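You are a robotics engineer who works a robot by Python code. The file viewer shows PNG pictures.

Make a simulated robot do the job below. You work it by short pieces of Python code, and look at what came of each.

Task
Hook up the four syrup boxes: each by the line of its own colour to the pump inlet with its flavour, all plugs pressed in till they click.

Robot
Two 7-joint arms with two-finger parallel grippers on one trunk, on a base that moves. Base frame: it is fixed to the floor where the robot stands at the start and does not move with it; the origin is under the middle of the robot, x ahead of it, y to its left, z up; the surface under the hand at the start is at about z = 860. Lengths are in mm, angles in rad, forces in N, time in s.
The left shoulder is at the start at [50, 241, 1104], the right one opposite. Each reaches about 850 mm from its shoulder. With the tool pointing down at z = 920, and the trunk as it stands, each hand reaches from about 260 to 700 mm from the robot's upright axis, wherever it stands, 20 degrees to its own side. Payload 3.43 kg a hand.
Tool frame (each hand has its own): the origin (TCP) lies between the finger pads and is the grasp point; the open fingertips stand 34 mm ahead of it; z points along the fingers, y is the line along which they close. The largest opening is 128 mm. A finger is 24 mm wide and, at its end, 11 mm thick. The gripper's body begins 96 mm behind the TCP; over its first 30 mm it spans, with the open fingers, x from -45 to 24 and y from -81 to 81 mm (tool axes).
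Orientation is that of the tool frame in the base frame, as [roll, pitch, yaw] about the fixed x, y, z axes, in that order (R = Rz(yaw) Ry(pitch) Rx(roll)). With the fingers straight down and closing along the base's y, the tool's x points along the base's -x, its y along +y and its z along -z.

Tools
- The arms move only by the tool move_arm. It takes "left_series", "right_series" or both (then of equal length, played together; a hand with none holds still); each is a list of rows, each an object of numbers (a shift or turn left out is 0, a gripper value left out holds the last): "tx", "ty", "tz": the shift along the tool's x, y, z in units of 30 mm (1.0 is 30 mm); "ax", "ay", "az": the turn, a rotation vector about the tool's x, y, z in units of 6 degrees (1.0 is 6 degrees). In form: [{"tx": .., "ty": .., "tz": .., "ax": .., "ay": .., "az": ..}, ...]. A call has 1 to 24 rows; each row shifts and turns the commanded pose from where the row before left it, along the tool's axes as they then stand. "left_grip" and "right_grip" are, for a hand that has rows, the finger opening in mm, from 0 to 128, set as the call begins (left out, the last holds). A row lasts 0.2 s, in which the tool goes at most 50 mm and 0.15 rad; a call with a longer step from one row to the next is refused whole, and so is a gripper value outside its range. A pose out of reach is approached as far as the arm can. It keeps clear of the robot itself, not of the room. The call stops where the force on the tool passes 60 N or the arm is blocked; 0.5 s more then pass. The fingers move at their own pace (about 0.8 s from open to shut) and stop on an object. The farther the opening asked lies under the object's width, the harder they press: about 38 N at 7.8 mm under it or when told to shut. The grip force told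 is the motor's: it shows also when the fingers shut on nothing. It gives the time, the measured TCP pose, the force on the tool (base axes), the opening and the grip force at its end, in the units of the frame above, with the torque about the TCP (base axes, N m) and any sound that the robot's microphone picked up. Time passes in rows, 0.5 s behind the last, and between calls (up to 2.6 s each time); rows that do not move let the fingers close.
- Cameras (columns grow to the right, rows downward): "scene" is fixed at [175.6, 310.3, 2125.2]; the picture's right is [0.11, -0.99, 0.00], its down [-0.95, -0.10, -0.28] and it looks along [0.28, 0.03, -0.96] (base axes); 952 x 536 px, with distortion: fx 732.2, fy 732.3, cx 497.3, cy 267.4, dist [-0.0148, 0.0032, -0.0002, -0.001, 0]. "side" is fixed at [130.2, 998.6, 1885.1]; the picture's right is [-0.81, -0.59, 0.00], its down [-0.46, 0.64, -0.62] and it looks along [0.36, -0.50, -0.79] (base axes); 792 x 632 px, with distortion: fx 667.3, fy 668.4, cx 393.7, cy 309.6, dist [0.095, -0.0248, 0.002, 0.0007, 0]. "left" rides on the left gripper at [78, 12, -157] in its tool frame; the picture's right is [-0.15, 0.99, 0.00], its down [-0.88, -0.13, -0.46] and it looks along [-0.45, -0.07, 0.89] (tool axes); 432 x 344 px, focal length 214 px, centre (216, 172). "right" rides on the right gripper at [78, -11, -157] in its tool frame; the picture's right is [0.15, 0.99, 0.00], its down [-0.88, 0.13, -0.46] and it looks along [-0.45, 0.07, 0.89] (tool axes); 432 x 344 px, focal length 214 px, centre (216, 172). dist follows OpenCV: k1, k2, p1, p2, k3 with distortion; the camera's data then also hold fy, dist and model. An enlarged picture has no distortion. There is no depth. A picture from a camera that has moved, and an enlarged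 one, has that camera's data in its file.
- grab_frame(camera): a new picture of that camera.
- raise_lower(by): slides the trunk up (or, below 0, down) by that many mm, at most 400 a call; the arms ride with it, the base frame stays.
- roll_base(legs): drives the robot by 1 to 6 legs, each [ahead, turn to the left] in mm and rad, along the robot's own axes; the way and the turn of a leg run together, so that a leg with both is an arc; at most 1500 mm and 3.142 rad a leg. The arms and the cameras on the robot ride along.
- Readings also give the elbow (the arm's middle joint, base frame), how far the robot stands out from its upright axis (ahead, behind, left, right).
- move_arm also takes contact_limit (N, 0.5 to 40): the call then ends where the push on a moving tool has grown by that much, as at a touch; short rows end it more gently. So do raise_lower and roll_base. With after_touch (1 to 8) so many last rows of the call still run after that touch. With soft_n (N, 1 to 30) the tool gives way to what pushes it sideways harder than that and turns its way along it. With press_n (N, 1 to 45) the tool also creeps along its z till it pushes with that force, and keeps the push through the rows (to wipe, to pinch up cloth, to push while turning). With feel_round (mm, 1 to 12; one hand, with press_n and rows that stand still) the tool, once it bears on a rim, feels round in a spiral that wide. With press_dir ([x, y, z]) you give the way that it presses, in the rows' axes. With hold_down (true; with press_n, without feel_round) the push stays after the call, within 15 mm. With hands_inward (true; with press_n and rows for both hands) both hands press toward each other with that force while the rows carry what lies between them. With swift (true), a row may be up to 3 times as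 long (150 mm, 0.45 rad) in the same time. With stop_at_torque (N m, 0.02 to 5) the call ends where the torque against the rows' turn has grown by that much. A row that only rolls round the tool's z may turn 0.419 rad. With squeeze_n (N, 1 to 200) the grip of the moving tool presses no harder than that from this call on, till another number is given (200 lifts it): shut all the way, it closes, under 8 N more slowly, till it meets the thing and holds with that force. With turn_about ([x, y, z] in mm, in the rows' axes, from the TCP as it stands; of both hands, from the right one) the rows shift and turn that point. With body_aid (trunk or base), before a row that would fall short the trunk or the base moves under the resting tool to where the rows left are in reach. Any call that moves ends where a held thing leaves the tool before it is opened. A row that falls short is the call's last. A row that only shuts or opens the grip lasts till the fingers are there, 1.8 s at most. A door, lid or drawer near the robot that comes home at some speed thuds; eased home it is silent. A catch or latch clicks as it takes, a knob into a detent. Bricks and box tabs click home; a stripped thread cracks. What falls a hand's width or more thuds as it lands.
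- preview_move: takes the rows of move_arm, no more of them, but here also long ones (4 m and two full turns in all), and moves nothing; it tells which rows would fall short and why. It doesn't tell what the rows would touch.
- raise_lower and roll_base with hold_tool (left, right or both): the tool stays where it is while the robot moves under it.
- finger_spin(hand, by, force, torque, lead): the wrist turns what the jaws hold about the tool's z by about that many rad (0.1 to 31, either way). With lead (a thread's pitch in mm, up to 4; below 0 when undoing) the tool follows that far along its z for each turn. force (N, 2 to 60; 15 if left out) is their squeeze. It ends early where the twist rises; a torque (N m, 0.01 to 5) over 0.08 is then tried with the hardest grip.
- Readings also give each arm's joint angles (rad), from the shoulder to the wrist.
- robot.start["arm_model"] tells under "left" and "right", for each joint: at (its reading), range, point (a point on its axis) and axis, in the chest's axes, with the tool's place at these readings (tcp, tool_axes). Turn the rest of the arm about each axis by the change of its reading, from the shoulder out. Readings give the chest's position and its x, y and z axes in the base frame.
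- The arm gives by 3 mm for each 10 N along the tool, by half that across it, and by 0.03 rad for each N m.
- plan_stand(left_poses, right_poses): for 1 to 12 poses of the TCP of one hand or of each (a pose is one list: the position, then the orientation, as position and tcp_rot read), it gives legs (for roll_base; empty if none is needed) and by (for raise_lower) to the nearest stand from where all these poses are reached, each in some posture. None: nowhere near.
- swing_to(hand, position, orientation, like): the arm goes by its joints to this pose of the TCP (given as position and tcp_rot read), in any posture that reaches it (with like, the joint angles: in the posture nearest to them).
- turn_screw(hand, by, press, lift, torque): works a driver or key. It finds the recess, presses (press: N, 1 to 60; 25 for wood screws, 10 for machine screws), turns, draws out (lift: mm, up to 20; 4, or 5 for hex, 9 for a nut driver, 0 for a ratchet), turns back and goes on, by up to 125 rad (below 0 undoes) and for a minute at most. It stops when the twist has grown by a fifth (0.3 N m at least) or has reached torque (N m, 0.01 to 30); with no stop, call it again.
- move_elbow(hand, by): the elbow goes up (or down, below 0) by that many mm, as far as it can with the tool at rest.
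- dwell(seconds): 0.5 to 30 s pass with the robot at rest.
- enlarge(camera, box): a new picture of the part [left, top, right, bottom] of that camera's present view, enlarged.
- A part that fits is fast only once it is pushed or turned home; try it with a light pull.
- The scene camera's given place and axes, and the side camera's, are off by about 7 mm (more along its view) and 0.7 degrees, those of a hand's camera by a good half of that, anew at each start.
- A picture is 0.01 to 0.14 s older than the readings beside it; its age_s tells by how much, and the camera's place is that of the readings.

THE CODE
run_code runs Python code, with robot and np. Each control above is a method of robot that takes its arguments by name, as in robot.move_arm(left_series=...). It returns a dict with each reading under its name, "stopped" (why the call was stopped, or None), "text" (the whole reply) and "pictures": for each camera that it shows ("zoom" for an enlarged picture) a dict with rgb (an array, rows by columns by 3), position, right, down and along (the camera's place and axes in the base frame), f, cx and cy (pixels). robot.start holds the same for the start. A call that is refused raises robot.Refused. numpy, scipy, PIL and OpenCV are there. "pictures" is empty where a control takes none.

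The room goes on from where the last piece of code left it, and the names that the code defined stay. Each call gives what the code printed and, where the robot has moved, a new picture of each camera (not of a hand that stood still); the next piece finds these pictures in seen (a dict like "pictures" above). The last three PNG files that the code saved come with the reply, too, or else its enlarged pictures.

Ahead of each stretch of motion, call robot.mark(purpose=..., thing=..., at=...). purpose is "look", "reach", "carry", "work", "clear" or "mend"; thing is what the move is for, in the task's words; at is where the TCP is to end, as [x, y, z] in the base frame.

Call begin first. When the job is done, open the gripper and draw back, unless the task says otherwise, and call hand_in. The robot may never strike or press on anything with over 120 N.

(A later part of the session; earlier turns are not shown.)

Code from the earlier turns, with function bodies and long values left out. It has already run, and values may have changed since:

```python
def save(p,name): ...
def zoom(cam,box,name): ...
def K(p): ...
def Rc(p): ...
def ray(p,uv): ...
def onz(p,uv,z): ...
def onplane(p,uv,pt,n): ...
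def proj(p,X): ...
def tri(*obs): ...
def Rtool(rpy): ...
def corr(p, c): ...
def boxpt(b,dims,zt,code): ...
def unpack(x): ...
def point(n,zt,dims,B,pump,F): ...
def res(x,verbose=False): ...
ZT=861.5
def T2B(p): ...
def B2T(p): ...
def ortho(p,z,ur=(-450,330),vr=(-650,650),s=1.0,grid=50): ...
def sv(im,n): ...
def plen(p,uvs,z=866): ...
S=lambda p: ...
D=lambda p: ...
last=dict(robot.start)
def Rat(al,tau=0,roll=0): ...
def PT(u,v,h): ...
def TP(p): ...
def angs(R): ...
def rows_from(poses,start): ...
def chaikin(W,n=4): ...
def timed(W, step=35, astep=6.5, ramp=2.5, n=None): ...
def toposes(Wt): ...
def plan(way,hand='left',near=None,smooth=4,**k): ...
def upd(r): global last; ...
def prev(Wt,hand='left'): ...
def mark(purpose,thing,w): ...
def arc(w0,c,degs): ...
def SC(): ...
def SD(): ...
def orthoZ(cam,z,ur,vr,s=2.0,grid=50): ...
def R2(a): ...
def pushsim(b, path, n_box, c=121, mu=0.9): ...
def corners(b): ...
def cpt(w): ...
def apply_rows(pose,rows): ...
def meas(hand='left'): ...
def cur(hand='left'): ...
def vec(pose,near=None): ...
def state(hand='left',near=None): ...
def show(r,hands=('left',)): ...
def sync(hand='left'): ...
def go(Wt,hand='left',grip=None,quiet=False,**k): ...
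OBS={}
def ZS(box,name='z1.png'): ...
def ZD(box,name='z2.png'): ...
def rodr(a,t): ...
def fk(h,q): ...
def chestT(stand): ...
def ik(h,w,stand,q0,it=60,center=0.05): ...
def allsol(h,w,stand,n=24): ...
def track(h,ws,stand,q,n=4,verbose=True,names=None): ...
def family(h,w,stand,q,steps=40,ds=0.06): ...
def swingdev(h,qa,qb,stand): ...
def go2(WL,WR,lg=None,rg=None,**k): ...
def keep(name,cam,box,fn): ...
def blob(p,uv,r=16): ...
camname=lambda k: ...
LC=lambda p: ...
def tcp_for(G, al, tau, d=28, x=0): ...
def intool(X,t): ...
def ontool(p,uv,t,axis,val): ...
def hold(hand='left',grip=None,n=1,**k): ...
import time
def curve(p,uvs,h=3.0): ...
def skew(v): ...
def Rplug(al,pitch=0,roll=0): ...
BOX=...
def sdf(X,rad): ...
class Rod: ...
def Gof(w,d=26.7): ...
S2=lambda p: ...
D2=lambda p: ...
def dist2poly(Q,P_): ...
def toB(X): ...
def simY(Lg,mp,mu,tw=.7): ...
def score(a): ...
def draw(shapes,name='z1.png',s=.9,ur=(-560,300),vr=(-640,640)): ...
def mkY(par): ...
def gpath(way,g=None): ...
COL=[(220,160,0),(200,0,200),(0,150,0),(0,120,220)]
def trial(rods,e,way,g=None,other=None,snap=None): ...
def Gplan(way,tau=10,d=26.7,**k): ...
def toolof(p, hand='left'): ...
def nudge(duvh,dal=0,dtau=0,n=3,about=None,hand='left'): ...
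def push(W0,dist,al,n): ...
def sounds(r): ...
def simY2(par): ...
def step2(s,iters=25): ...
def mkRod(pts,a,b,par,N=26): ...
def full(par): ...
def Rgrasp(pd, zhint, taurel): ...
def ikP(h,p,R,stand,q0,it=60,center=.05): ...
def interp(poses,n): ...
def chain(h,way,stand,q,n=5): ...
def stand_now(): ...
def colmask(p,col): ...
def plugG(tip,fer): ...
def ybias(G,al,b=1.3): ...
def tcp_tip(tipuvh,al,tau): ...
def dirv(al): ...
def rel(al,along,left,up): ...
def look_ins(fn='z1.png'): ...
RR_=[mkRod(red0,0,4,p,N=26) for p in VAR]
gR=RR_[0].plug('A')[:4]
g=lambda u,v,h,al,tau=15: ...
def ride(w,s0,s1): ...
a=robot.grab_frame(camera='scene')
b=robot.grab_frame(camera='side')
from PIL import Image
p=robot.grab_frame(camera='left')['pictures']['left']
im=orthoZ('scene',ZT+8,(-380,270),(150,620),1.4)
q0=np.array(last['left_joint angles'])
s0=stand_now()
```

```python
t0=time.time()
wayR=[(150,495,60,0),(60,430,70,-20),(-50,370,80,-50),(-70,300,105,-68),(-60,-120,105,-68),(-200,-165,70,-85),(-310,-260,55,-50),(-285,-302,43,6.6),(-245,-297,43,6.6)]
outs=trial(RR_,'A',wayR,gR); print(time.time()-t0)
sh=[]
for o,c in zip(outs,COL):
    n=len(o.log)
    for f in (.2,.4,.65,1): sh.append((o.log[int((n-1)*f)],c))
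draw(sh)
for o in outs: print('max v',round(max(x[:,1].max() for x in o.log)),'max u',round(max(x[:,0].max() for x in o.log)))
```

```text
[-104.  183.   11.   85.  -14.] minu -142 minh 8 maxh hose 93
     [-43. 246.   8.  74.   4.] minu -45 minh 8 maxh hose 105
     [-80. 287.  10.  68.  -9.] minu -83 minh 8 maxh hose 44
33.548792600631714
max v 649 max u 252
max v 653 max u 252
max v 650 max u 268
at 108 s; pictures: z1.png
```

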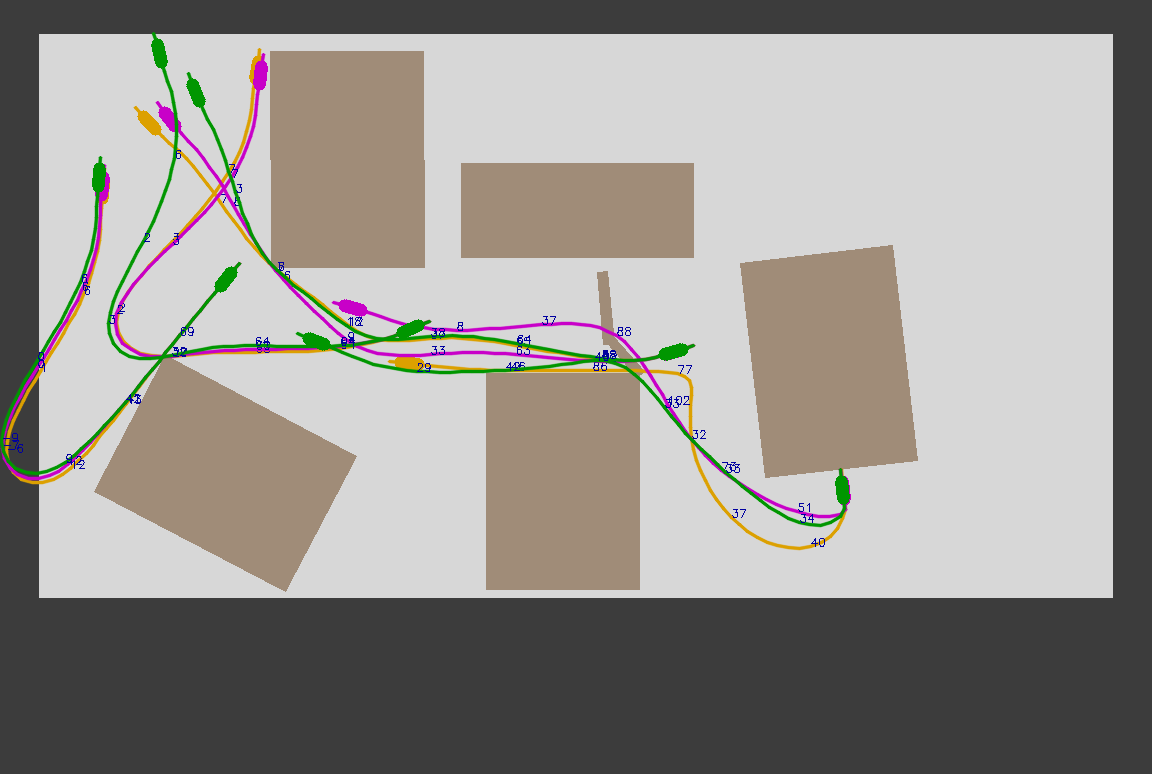

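```python
ZD([20,430,300,632],'z2.png')
def summ(outs):
    for o in outs: print('   max v',round(max(x[:,1].max() for x in o.log)),'plug max u',round(max(x[-3,0] for x in o.log)),'plug max v',round(max(x[-3,1] for x in o.log)),'minh',round(min(x[:,2].min() for x in o.log)))
tail=[(-60,-120,105,-68)]
ways={'a':[(150,495,70,0),(60,430,120,-20),(-30,370,150,-45),(-60,290,150,-65)],
      'b':[(150,495,70,0),(90,440,170,-20),(0,360,220,-45),(-60,280,170,-65)],
      'c':[(150,495,60,0),(60,420,70,-15),(-40,370,80,-35),(-65,290,105,-60)]}
RES={}
for k,w in ways.items():
    print(k); RES[k]=trial(RR_,'A',w+tail,gR); summ(RES[k])
sh=[]
for o,c in zip(RES['b'],COL):
    n=len(o.log)
    for f in (.3,.5,.7,1): sh.append((o.log[int((n-1)*f)],c))
draw(sh)
```

```text
a
     [139. 491.   8.  51.   0.] minu 101 minh 8 maxh hose 105
     [145. 473.   8.  48.  -0.] minu 103 minh 8 maxh hose 105
     [184. 433.   9.  25.   4.] minu 109 minh 8 maxh hose 105
   max v 619 plug max u 223 plug max v 532 minh -4
   max v 623 plug max u 218 plug max v 532 minh -4
   max v 614 plug max u 232 plug max v 532 minh -4
b
     [111. 455.   9.  50.  -4.] minu 117 minh 8 maxh hose 105
     [100. 445.  11.  50. -13.] minu 95 minh 8 maxh hose 105
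     [121. 447.   8.  47.   0.] minu 116 minh 8 maxh hose 105
   max v 583 plug max u 159 plug max v 532 minh 2
   max v 586 plug max u 168 plug max v 532 minh 2
   max v 589 plug max u 158 plug max v 532 minh 2
c
     [139. 492.   8.  51.   0.] minu 88 minh 8 maxh hose 105
     [150. 485.   8.  49.   0.] minu 88 minh 8 maxh hose 105
     [184. 428.   9.  22.   4.] minu 101 minh 8 maxh hose 105
   max v 649 plug max u 219 plug max v 532 minh -12
   max v 652 plug max u 218 plug max v 532 minh -14
   max v 646 plug max u 238 plug max v 532 minh -10
at 108 s; pictures: z2.png, z1.png
```

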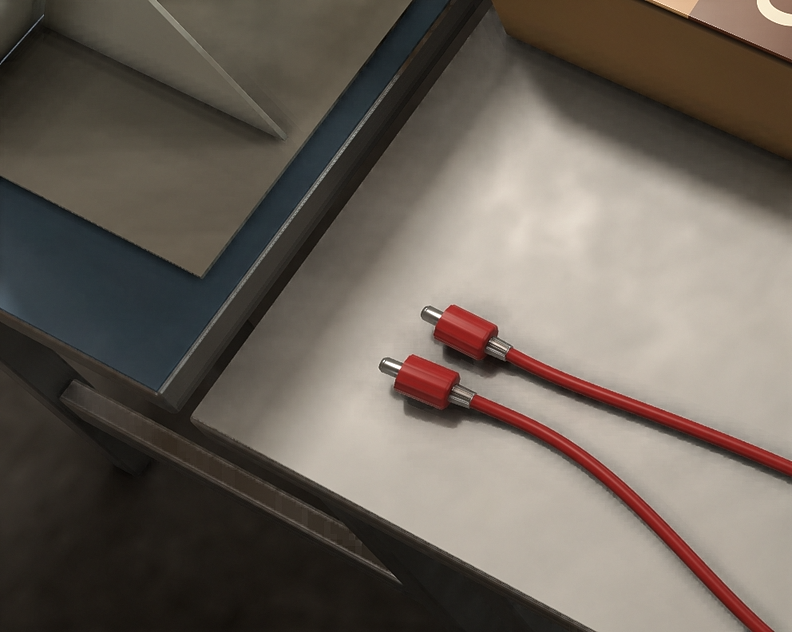

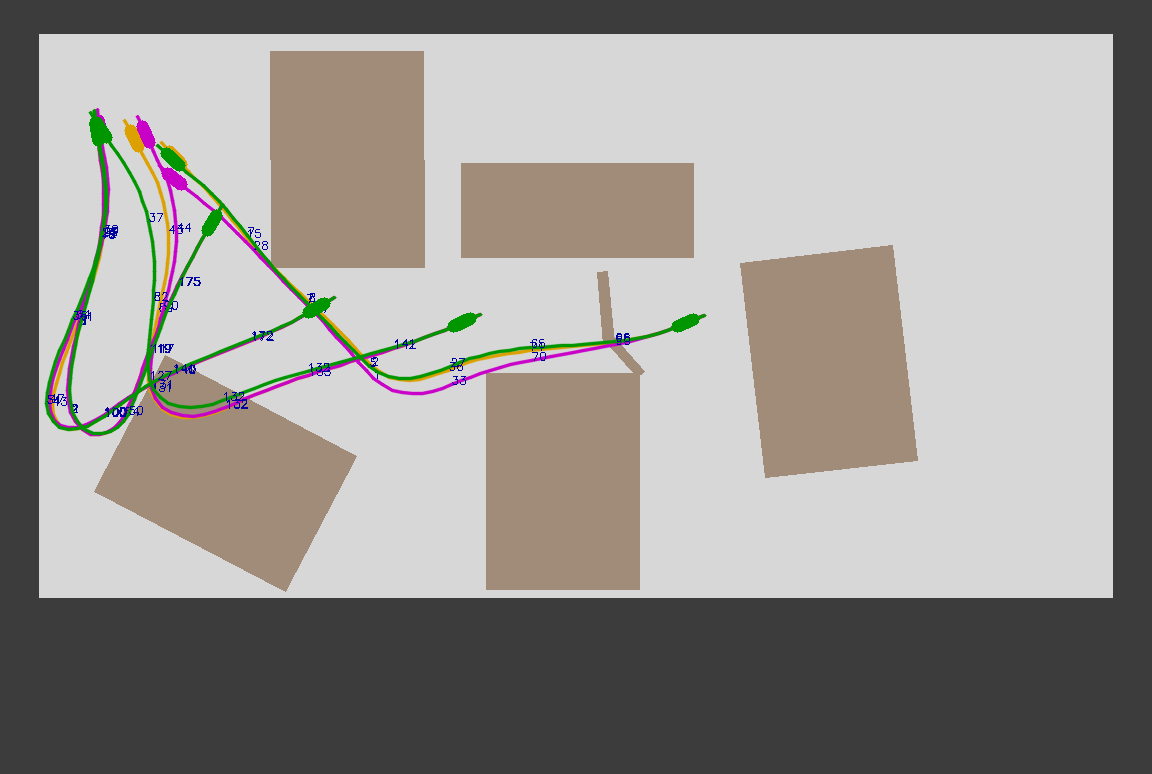

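```python
wa=[(150,495,70,0),(90,440,170,-20),(0,360,220,-45),(-62,290,145,-66)]
Ra=trial(RR_,'A',wa,gR)
Rb=trial(Ra,'A',[(-49,-130,145,-66)],np.array(wa[-1],float))
wc=[(-120,-140,100,-75),(-210,-150,70,-80),(-305,-240,55,-45),(-290,-302,43,6.6),(-245,-297,43,6.6)]
Rc2=trial(Rb,'A',wc,np.array((-49,-130,145,-66.)))
sh=[]
for o1,o,c in zip(Rb,Rc2,COL):
    sh.append((o1.log[-1],c)); n=len(o.log)
    for f in (.45,1): sh.append((o.log[int((n-1)*f)],c))
draw(sh)
```

```text
[151. 531.  11.   5. -12.] minu 143 minh 8 maxh hose 145
     [150. 531.  11.   5. -12.] minu 143 minh 8 maxh hose 145
     [152. 532.  10.   6.  -7.] minu 144 minh 8 maxh hose 145
     [102. 445.  10.  44.  -7.] minu 97 minh 9 maxh hose 145
     [ 82. 443.  11.  53. -15.] minu 78 minh 12 maxh hose 145
     [116. 451.   8.  48.   2.] minu 111 minh 8 maxh hose 145
     [-154.  276.    9.   97.    4.] minu -165 minh 8 maxh hose 63
     [-92. 286.   8.  69.  -0.] minu -95 minh 8 maxh hose 64
     [-70. 285.  11.  65. -12.] minu -74 minh 8 maxh hose 43
at 108 s; pictures: z1.png
```

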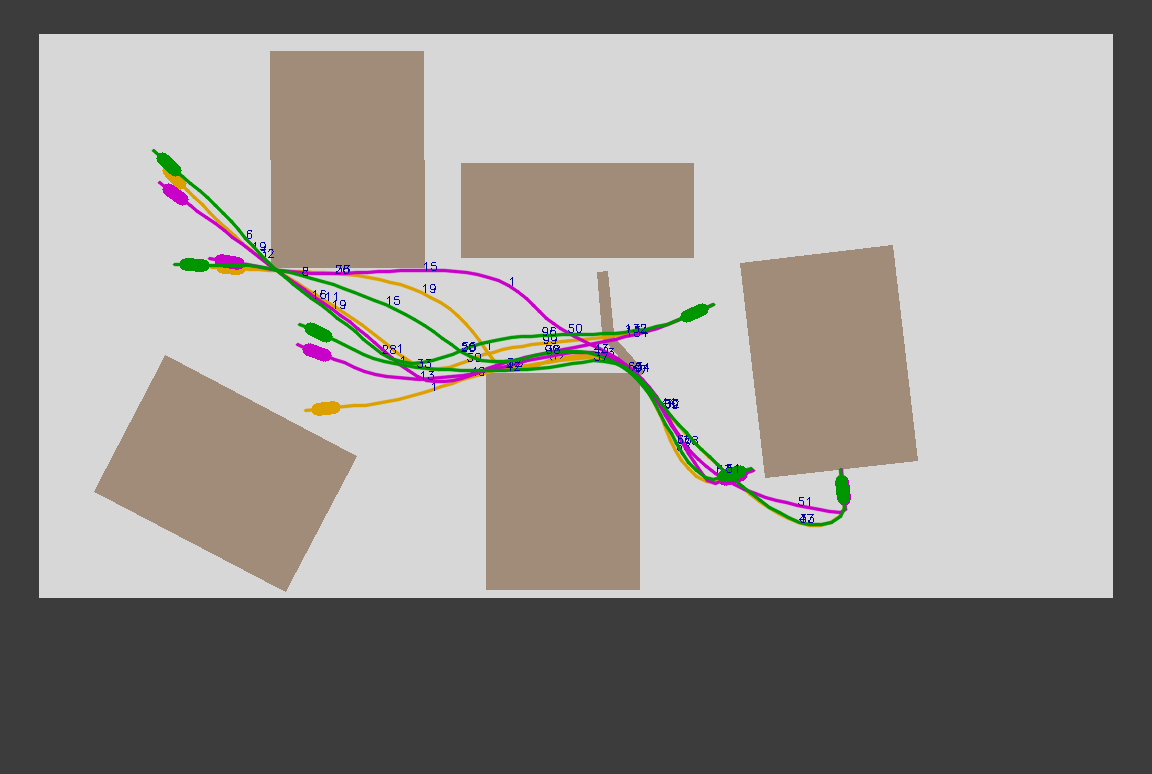

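```python
wgR=tcp_for((151,500,8.4),0,10,26.5)
mark('reach','red line plug',wgR)
r=upd(robot.roll_base(legs=[[0,-1.941],[-792,0]])); sync('left'); sync('right'); show(r,('left','right')); print(stand_now(), r.get('stands out'))
```

```text
left meas [-312.2   99.3  270.6  -49.2   10.5   -0.1] aim [-312.2   99.3  270.6  -49.2   10.5   -0.1] F [ 0.2 -0.9 -0.3] T [0.02, 0.03, -0.01] w 34.2 gf 0.1 q [2.35, 0.93, -2.08, 1.75, -1.3, 1.61, -1.76]
right meas [-969.2  267.4  399.  -171.9   -6.7   -0.2] aim [-969.2  267.4  399.  -171.9   -6.7   -0.2] F [0.5 0.2 0.1] T [0.03, 0.0, -0.04] w 40.0 gf 0.0 q [2.96, 1.16, -2.17, 1.88, -0.75, 2.02, -0.88]
t 116.8 stopped None {} base [-183.9, 773.8, -1.335] chest [-182.3, 768.2, 1200.4]
(-650, 557, np.float64(-88.2), 1200) [515.0, 280.0, 551.0, 588.0]
at 117 s; pictures: scene, right, left, side
```

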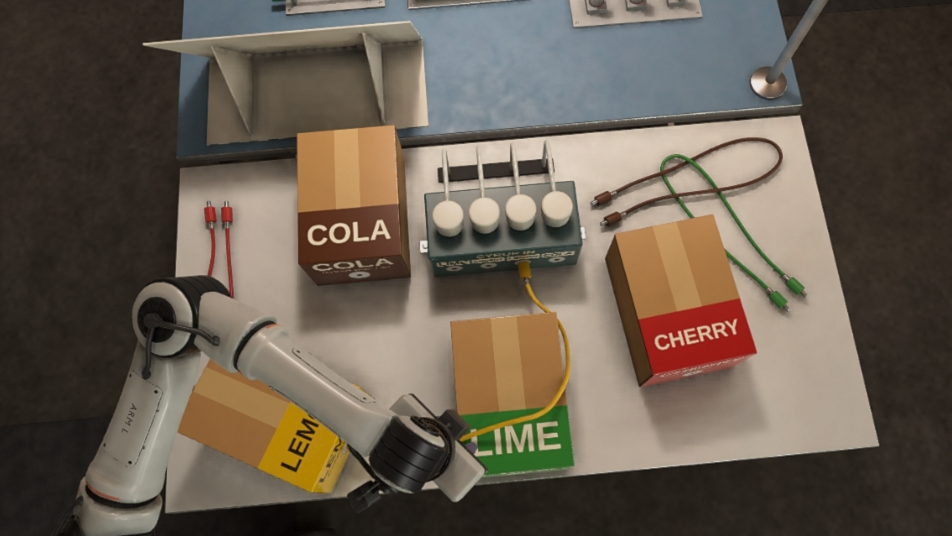

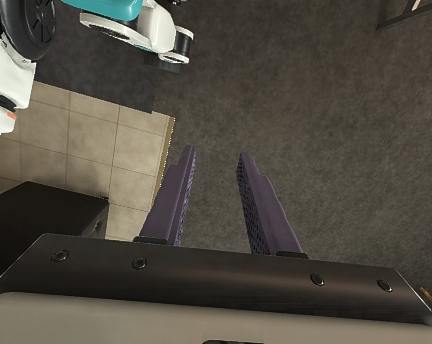

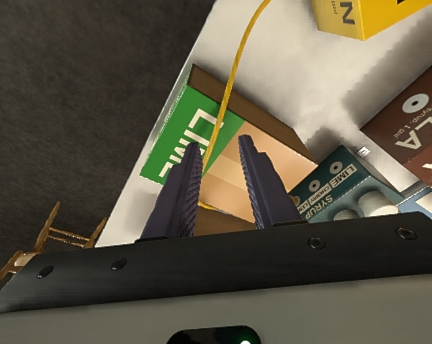

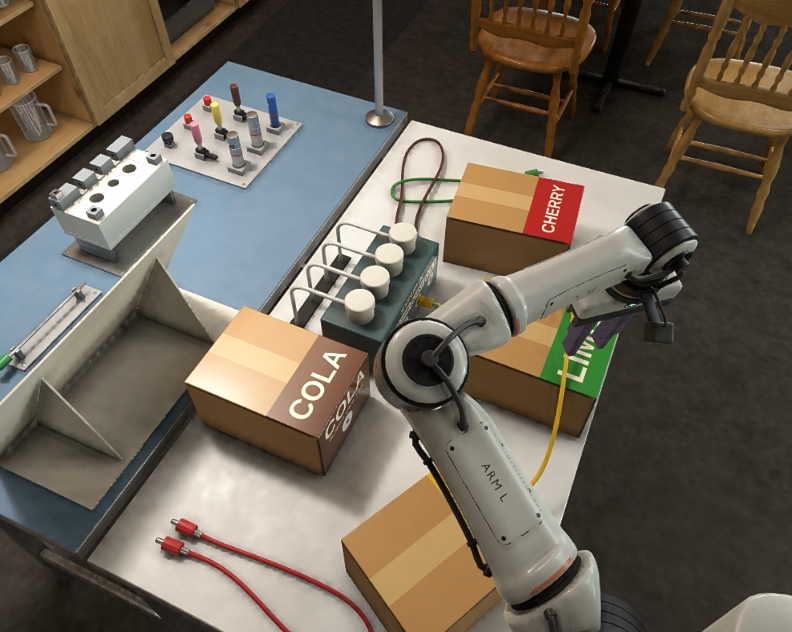

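```python
wpre=tcp_for((151,499.5,48),0,10,26.5)
W=plan([(-100,300,240,-30,10),(135,490,190,-2,10),wpre],step=42); print(len(W),prev(W))
r=go(W,grip=25)
p=keep('g','left',[160,110,280,205],'z1.png')
```

```text
19 every row is in reach
left meas [148.  500.5  75.2   0.1  10.   -0.1] aim [146.4 499.5  74.1  -0.   10.   -0. ] F [-0.5  1.1  0.2] T [0.02, -0.04, 0.03] w 25.3 gf 0.0 q [1.56, 2.13, -1.68, 1.27, -1.64, 1.32, -2.44]
t 121.7 stopped None {} base [-184.0, 774.2, -1.335] chest [-183.3, 770.0, 1200.8]
at 122 s; pictures: scene, left, side, z1.png
```

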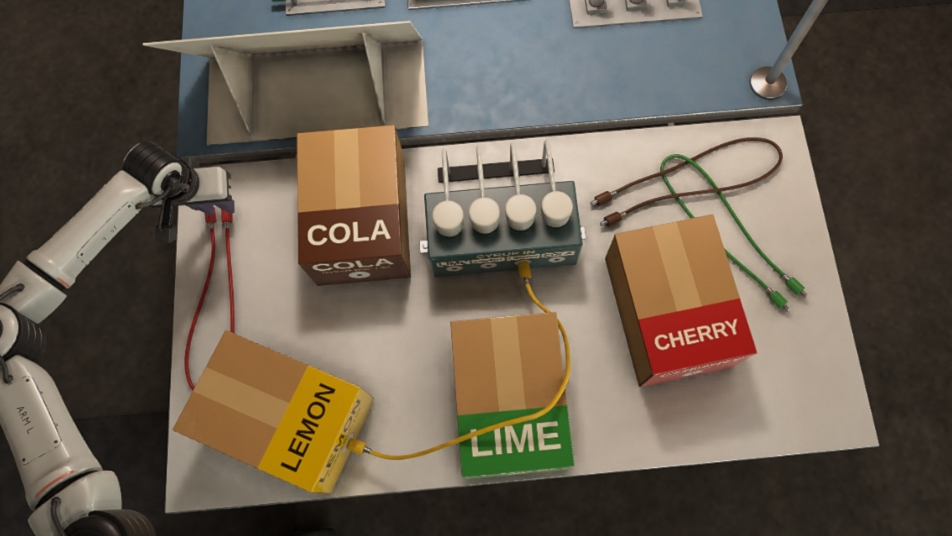

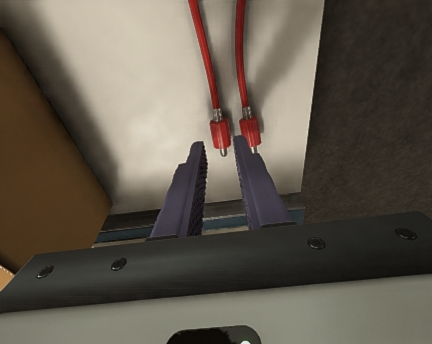

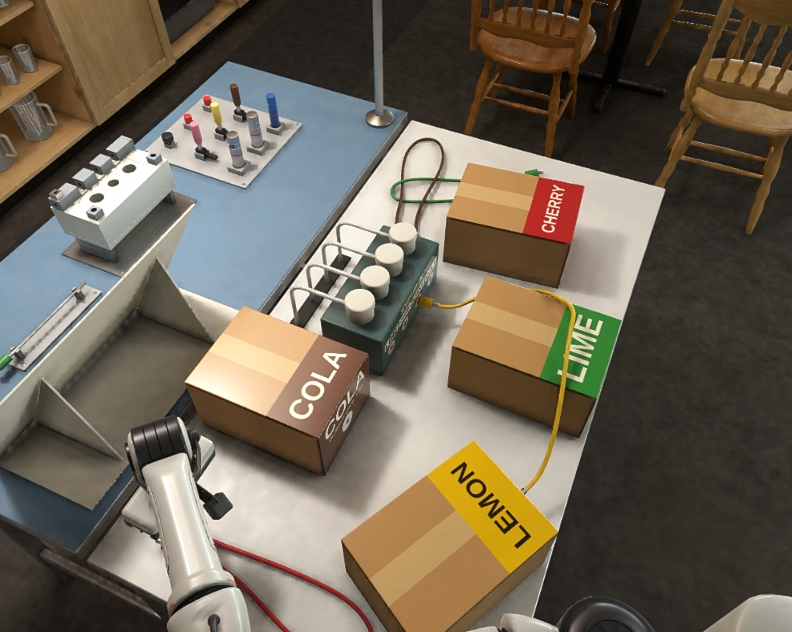

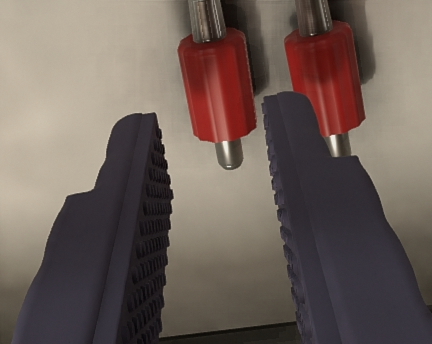

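```python
p=keep('g2','left',[190,95,280,167],'z1.png'); Image.fromarray(p['rgb']).resize((1296,1032),Image.LANCZOS).save('z1.png'); print(p['rgb'].shape)
print(np.round(vec(toolof(p)),1))
```

```text
(344, 432, 3)
[147.1 499.4  74.7   0.   10.1   0.1]
at 122 s; pictures: z1.png
```

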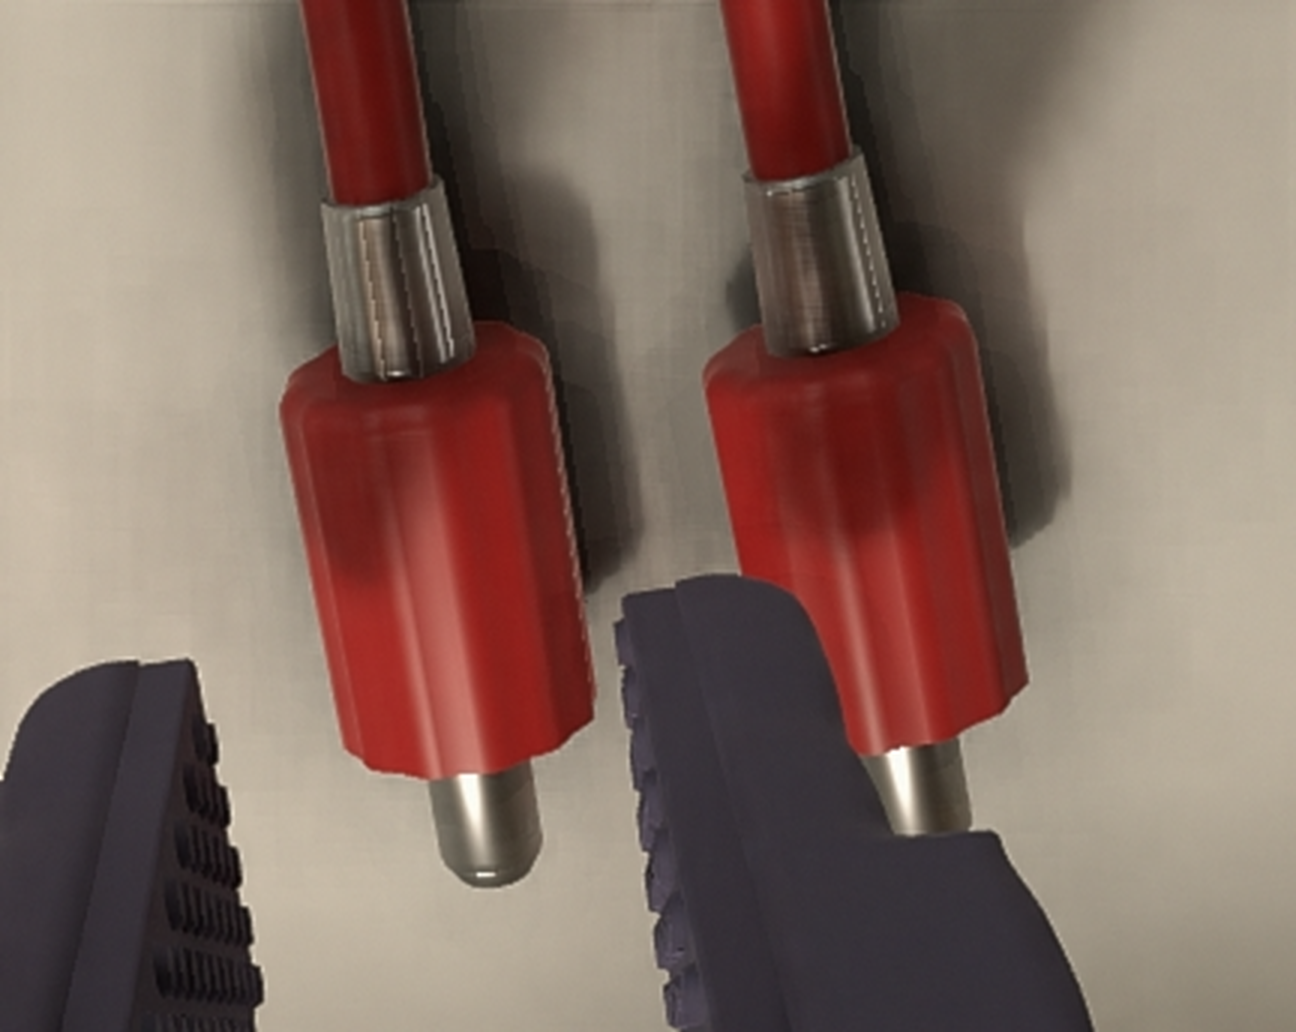

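```python
def P3(p,uv,h=8.3,k=3): return TP(onz(LC(p),((uv[0]+.5)/k-.5,(uv[1]+.5)/k-.5),ZT+h))
p=OBS['g2']
tip=P3(p,(494,868)); fer=P3(p,(381,188)); print(tip,fer,plugG(tip,fer))
for nm,uv in dict(r1l0=(282,410),r1l1=(343,745),r1r0=(548,360),r1r1=(596,700),r2l0=(705,380),r2l1=(742,575),r2r0=(974,330),r2r1=(1027,682),f2=(803,160)).items(): print(nm,np.round(P3(p,uv),1))
# fingers in tool
t=toolof(p)
for nm,uv in dict(fr_in=(618,622),fr_out=(820,640),fl_in=(200,700),fl_out=(5,770)).items():
    X=onplane(LC(p),(uv[0]/3,uv[1]/3),t[0]+t[1][:,2]*28,t[1][:,2]); print(nm,np.round(intool(X,t),1))
```

```text
[179.8 500.9   8.3] [124.  500.3   8.3] (array([149.9, 500.6,   8.3]), np.float64(0.7009844586417896), np.float64(0.0), np.float64(55.80777269715736))
r1l0 [138.9 490.9   8.3]
r1l1 [166.8 490.9   8.3]
r1r0 [138.1 510.1   8.3]
r1r1 [166.  510.5   8.3]
r2l0 [141.4 520.9   8.3]
r2l1 [157.2 522.3   8.3]
r2r0 [140.7 539.9   8.3]
r2r1 [169.8 543.1   8.3]
f2 [126.6 528.8   8.3]
fr_in [12.8 12.4 28. ]
fr_out [ 9.8 24.5 28. ]
fl_in [ 11.6 -13.8  28. ]
fl_out [  8.9 -26.7  28. ]
at 122 s; pictures: none, as the robot has not moved
```

```python
wg=tcp_for((149.9,499.9,8.5),1.0,10,26.5); print(wg)
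W=plan([wg],step=14); r=go(W,grip=22,contact_limit=8)
if not r['stopped']:
    r=hold(grip=0)
p=keep('g','left',[160,110,280,205],'z1.png')
```

```text
[145.3 499.8  34.6   1.   10.    0. ]
left meas [146.8 500.1  35.    1.1  10.    0.1] aim [145.3 499.8  34.6   1.   10.   -0. ] F [ 0.4  0.1 -0.2] T [-0.02, -0.05, -0.02] w 22.3 gf 0.1 q [1.59, 2.11, -1.8, 1.25, -1.63, 1.23, -2.42]
t 123.9 stopped None {} base [-184.0, 774.2, -1.335] chest [-182.4, 769.4, 1197.6]
left meas [146.8 500.1  35.    1.1  10.    0.1] aim [145.3 499.8  34.6   1.   10.   -0. ] F [ 0.2 -0.5  0.6] T [-0.02, 0.0, -0.02] w 17.2 gf 38.2 q [1.59, 2.11, -1.8, 1.25, -1.63, 1.23, -2.42]
t 124.5 stopped None {'left_mean force': [-0.18, -0.07, 0.13], 'right_mean force': [0.26, 0.37, 0.21]} base [-184.0, 774.2, -1.335] chest [-182.4, 769.4, 1197.6]
at 125 s; pictures: scene, left, side, z1.png
```

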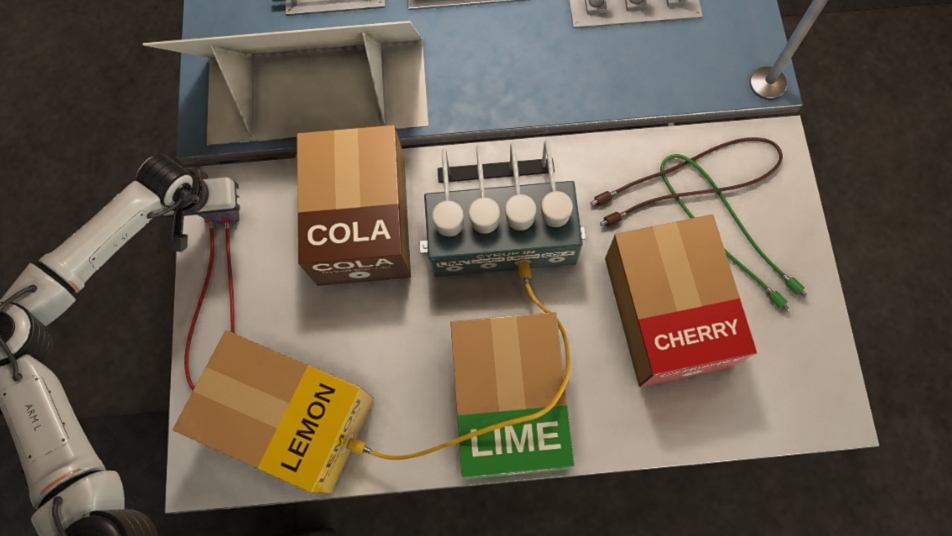

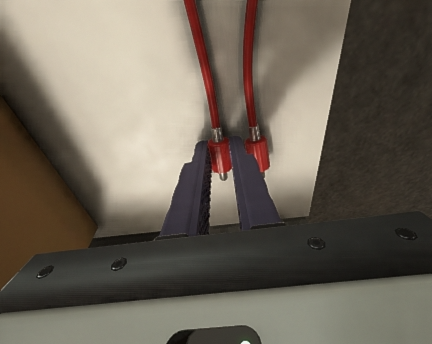

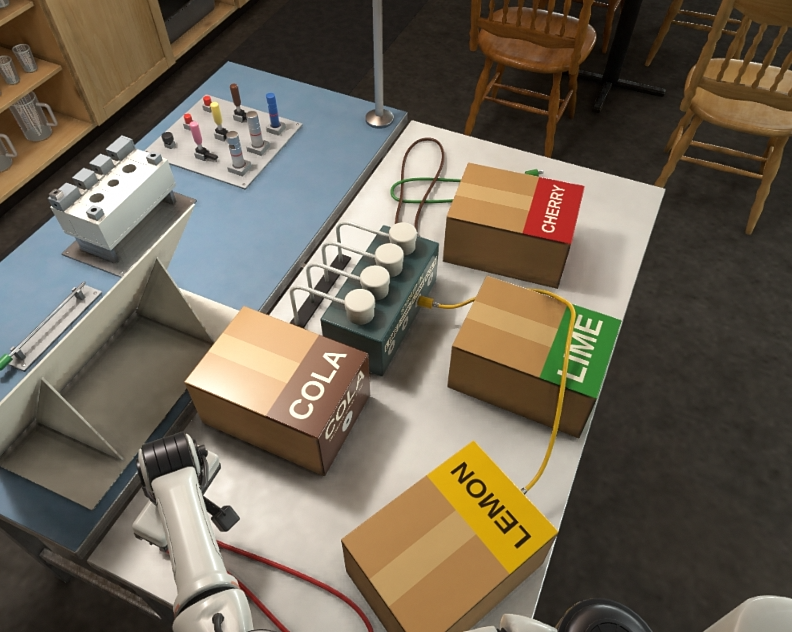

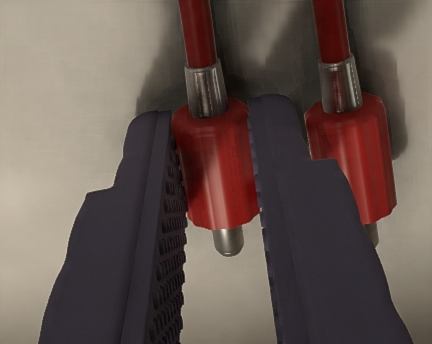

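```python
wport=tcp_tip((-221.5,-294.5,42.5),6.6,10)
mark('carry','red line plug to the CHERRY box',wport)
W=Gplan(wa,d=26.5,step=32); print(len(W),prev(W))
r=go(W)
```

```text
16 every row is in reach
left meas [-62.1 294.9 172.  -65.9   9.9   0.2] aim [-63.9 294.2 171.1 -66.   10.    0. ] F [ 0.2 -0.1 -0.1] T [0.01, 0.02, -0.04] w 17.2 gf 37.4 q [1.46, 1.97, -1.3, 1.93, -1.53, 1.55, -2.79]
t 128.1 stopped None {} base [-184.0, 774.2, -1.335] chest [-183.6, 768.7, 1204.6]
at 128 s; pictures: scene, left, side
```

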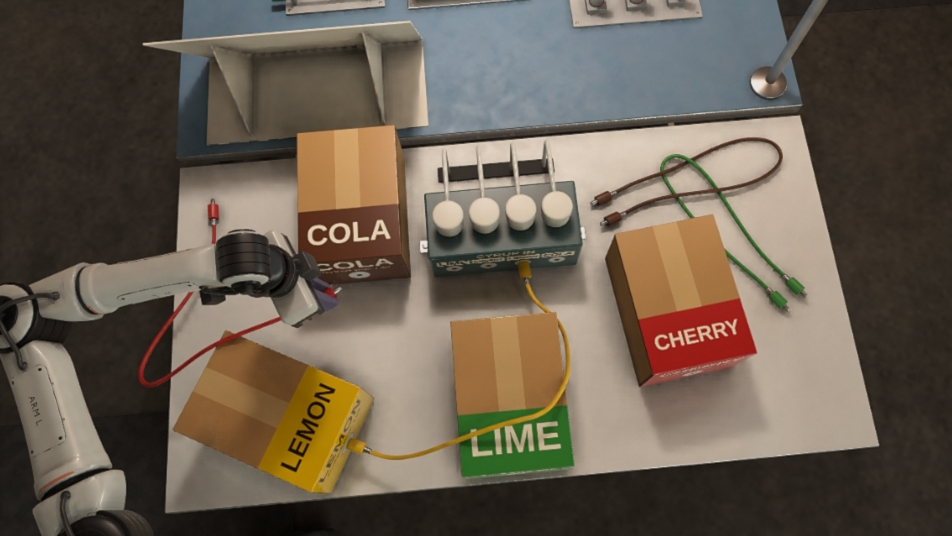

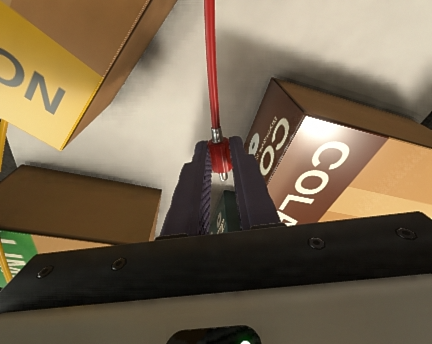

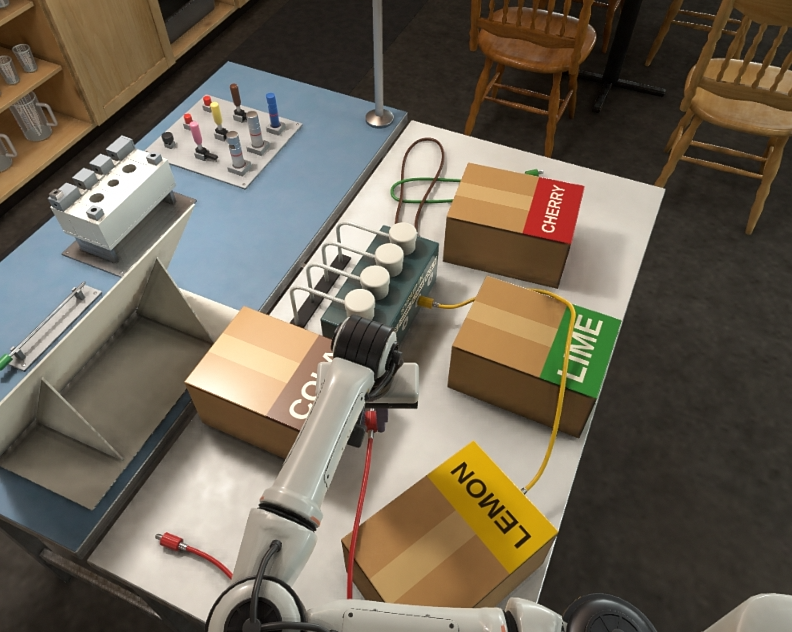

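```python
r=upd(robot.roll_base(legs=[[420,0]],contact_limit=10)); sync('left'); sync('right'); show(r,('left',)); print(stand_now())
```

```text
left meas [ -50.  -125.2  172.   -65.9   10.     0.2] aim [ -50.  -125.2  172.   -65.9   10.     0.2] F [-0.3  0.4 -0.9] T [-0.07, 0.01, -0.02] w 17.2 gf 37.9 q [1.46, 1.97, -1.3, 1.93, -1.53, 1.55, -2.79]
t 140.5 stopped None {} base [-85.3, 361.6, -1.333] chest [-84.5, 361.3, 1203.8]
(-636, 139, np.float64(-88.1), 1204)
at 141 s; pictures: scene, right, left, side
```

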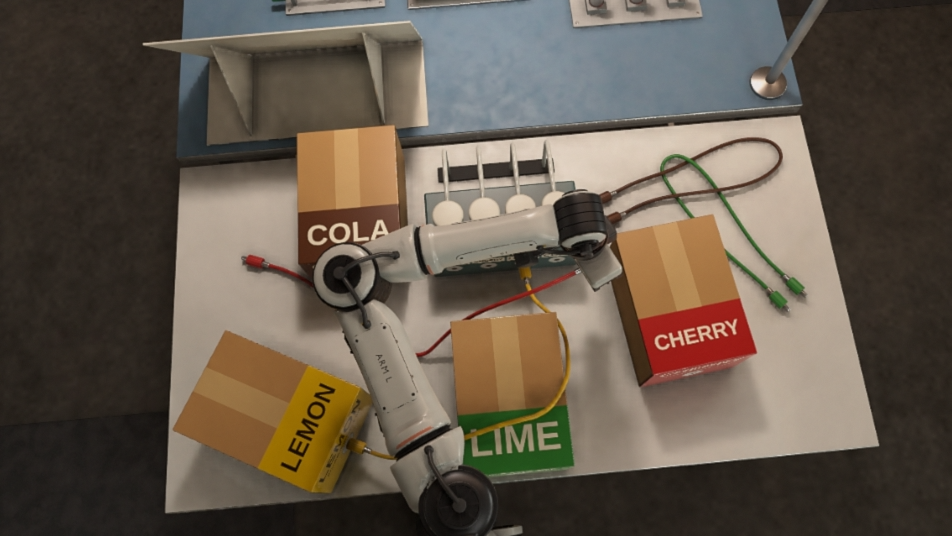

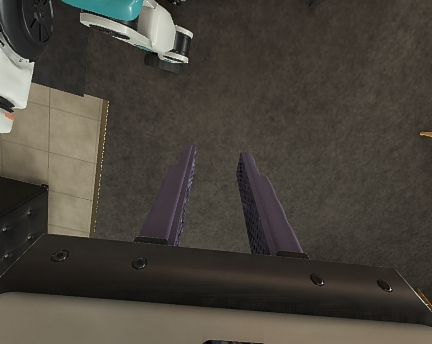

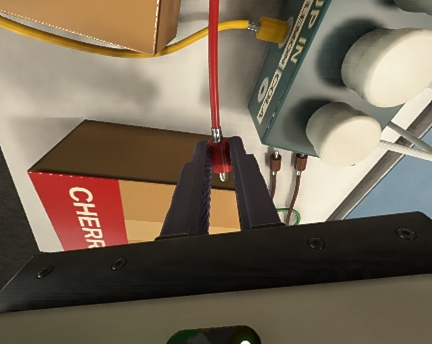

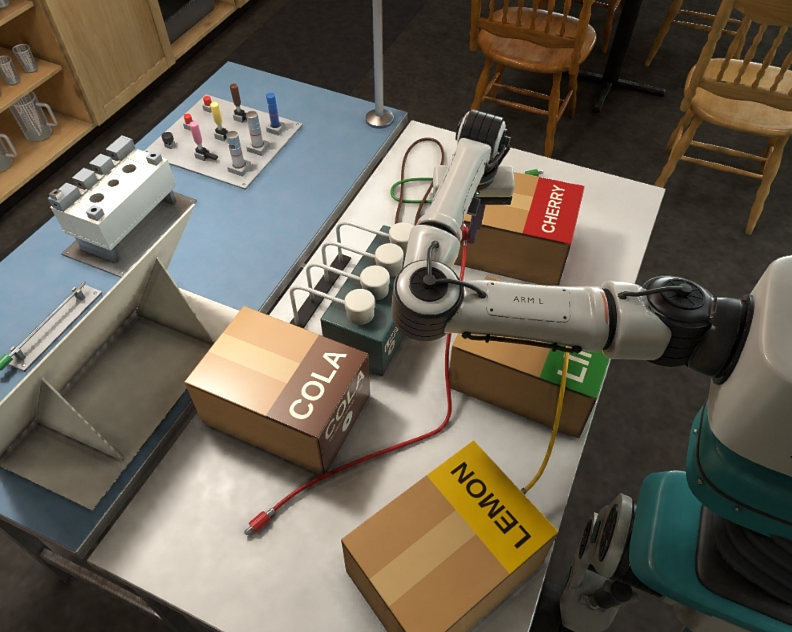

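```python
def handpts(wd=19.5,plug=True,hand='left'):
    P=[]
    for z,th,hw in((34,11,11),(10,12,12),(-10,18,13),(-40,22,16),(-70,26,18),(-96,30,20)):
        for s in(1,-1):
            for x in(-hw,hw):
                for y in(wd/2,wd/2+th): P.append((x,s*y,z))
    for x in(-45,-10,24):
        for y in(-81,-40,0,40,81): P.append((x,y,-96))
    cy=12 if hand=='left' else -11
    for x in(55,105):
        for y in(-25,25): P.append((x,cy+y,-135))
    if plug: P+= [(-32,0,33),(-18,10,30),(-18,-10,30)]
    return np.array(P,float)
def clear(W,wd=19.5,plug=True,skip=('table',),hand='left',pr=True):
    P=handpts(wd,plug,hand); W=np.array(W,float); Wf=np.vstack([W[:1]]+[W[i]+(W[i+1]-W[i])*t for i in range(len(W)-1) for t in(.25,.5,.75,1)])
    out={}
    for i,w in enumerate(Wf):
        X=TP(PT(*w[:3])+P@Rat(*w[3:6]).T)
        for k,(u,v,a,hx,hy,z0,z1) in BOX.items():
            if k in skip: continue
            l=np.c_[(X[:,:2]-[u,v])@R2(np.radians(a)),X[:,2]-(z0+z1)/2]; q=np.abs(l)-[hx,hy,(z1-z0)/2]
            d=np.linalg.norm(np.maximum(q,0),axis=1)+np.minimum(q.max(1),0); j=d.argmin()
            if k not in out or d[j]<out[k][0]: out[k]=(round(d[j]),i/4,tuple(P[j].astype(int).tolist()))
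    if pr: print({k:v for k,v in out.items() if v[0]<45})
    return out
pre=tcp_tip(np.array((-221.5,-294.5,42.5))+rel(6.6,-14,0,0),6.6,10); gpre=Gof(pre,26.5); print(pre,gpre)
wc=[(-130,-138,105,-75),(-240,-140,75,-78),(-310,-195,60,-55),(-318,-285,48,-10),(-300,-304,45,5),tuple(gpre)]
W=Gplan(wc,d=26.5,step=26,astep=6); print(len(W),prev(W)); clear(W); clear(W[:-5])
q,_,_=track('left',W[::3],stand_now(),np.array(last['left_joint angles']))
```

```text
[-270.3 -299.2   69.6    6.6   10.     0. ] [-265.8 -298.7   43.5    6.6]
Traceback (most recent call last):
  File "code100", line 28, in <module>
    W=Gplan(wc,d=26.5,step=26,astep=6); print(len(W),prev(W)); clear(W); clear(W[:-5])
                                                     ~~~~^^^
  File "code12", line 57, in prev
    rows=rows_from(toposes(Wt),cur(hand)); return robot.preview_move(**{hand+'_series':rows})['text']
                                                  ~~~~~~~~~~~~~~~~~~^^^^^^^^^^^^^^^^^^^^^^^^^
Refused: the rows must be a list of 1 to 24 entries
at 141 s; pictures: none, as the robot has not moved
```

```python
pre=tcp_tip(np.array((-221.5,-294.5,42.5))+rel(6.6,-12,0,0),6.6,10); gpre=Gof(pre,26.5); print(pre,gpre)
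wc=[(-130,-138,105,-72),(-240,-140,75,-70),(-310,-195,60,-50),(-318,-285,48,-8),(-300,-304,45,5),tuple(gpre)]
W=Gplan(wc,d=26.5,step=30,astep=7); print(len(W),prev(W)); clear(W); clear(W[:-5])
q,_,_=track('left',W[::3],stand_now(),np.array(last['left_joint angles']))
```

```text
[-268.3 -299.    69.6    6.6   10.     0. ] [-263.8 -298.5   43.5    6.6]
21 every row is in reach
{'cherry': (10, 20.0, (-32, 0, 33)), 'lime': (38, 6.0, (16, 31, -40))}
{'cherry': (27, 7.75, (-32, 0, 33)), 'lime': (38, 6.0, (16, 31, -40))}
 [ -55.3 -125.7  169.3  -66.3   10. ] [-636.   139.   -88.1 1204. ] [1.28, 1.99, -1.19, 1.95, -1.49, 1.47, -2.78] err 0.0 mg 0.23 elbow [-106.  209.  381.]
 [-125.1 -132.2  136.3  -70.7   10. ] [-636.   139.   -88.1 1204. ] [1.13, 2.0, -1.17, 2.17, -1.52, 1.31, -2.62] err 0.0 mg 0.34 elbow [-107.  204.  397.]
 [-210.4 -136.5  109.7  -70.1   10. ] [-636.   139.   -88.1 1204. ] [0.97, 1.89, -1.07, 2.4, -1.65, 1.27, -2.24] err 0.0 mg 0.11 elbow [-96. 168. 397.]
 [-287.7 -172.7   91.3  -56.6   10. ] [-636.   139.   -88.1 1204. ] [0.97, 1.47, -1.03, 2.43, -1.83, 1.56, -1.65] err 0.0 mg 0.08 elbow [-85.  61. 323.]
 [-315.3 -222.9   82.2  -35.7   10. ] [-636.   139.   -88.1 1204. ] [1.4, 1.21, -1.48, 2.24, -1.83, 1.62, -1.19] err 0.0 mg 0.27 elbow [-107.  -21.  322.]
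 [-319.4 -268.5   76.1  -14.9   10. ] [-636.   139.   -88.1 1204. ] [1.63, 1.04, -1.76, 2.02, -1.74, 1.55, -0.88] err 0.0 mg 0.46 elbow [-130.  -68.  349.]
 [-292.  -302.    70.6    5.3   10. ] [-636.   139.   -88.1 1204. ] [1.66, 0.99, -1.81, 1.81, -1.67, 1.53, -0.69] err 0.0 mg 0.48 elbow [-139.  -82.  355.]
at 143 s; pictures: scene, side
```

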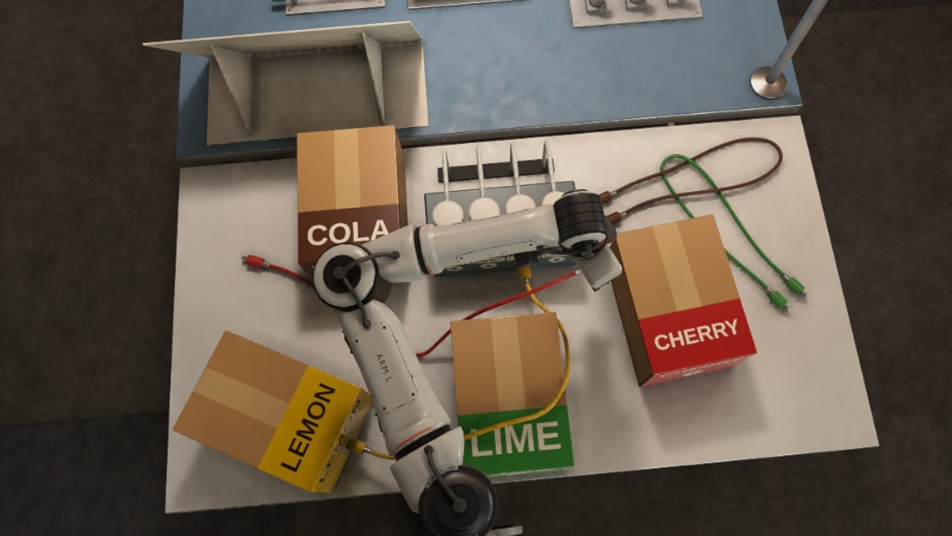

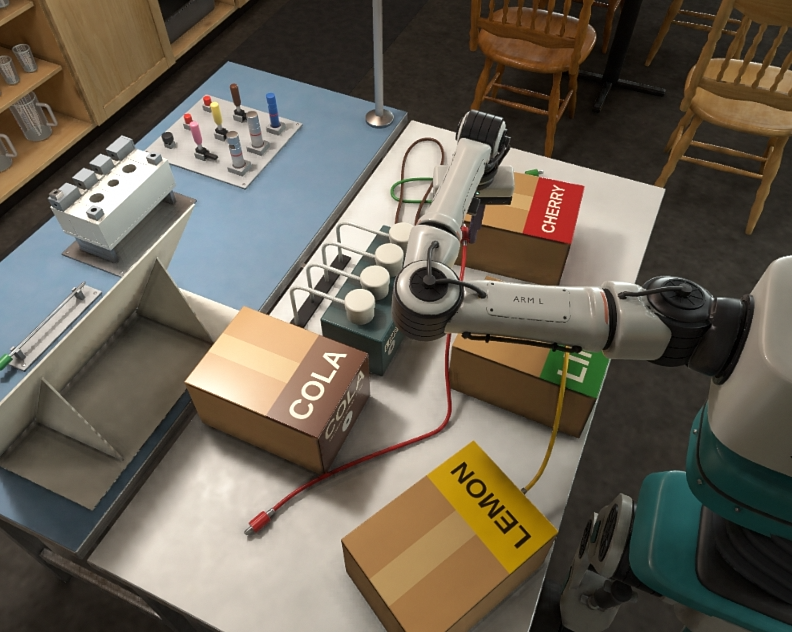

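```python
r=go(W)
p=keep('a','left',[180,130,270,202],'z1.png'); Image.fromarray(p['rgb']).resize((1296,1032),Image.LANCZOS).save('z1.png')
```

```text
left meas [-269.2 -300.2   69.8    6.7   10.1   -0.3] aim [-268.3 -299.    69.6    6.6   10.     0. ] F [-0.9  1.2  0.1] T [-0.01, -0.05, -0.04] w 17.2 gf 37.6 q [1.33, 1.05, -1.4, 1.8, -1.82, 1.69, -0.75]
t 148.2 stopped None {} base [-85.2, 361.6, -1.333] chest [-84.7, 361.6, 1207.2]
at 149 s; pictures: scene, left, side, z1.png
```

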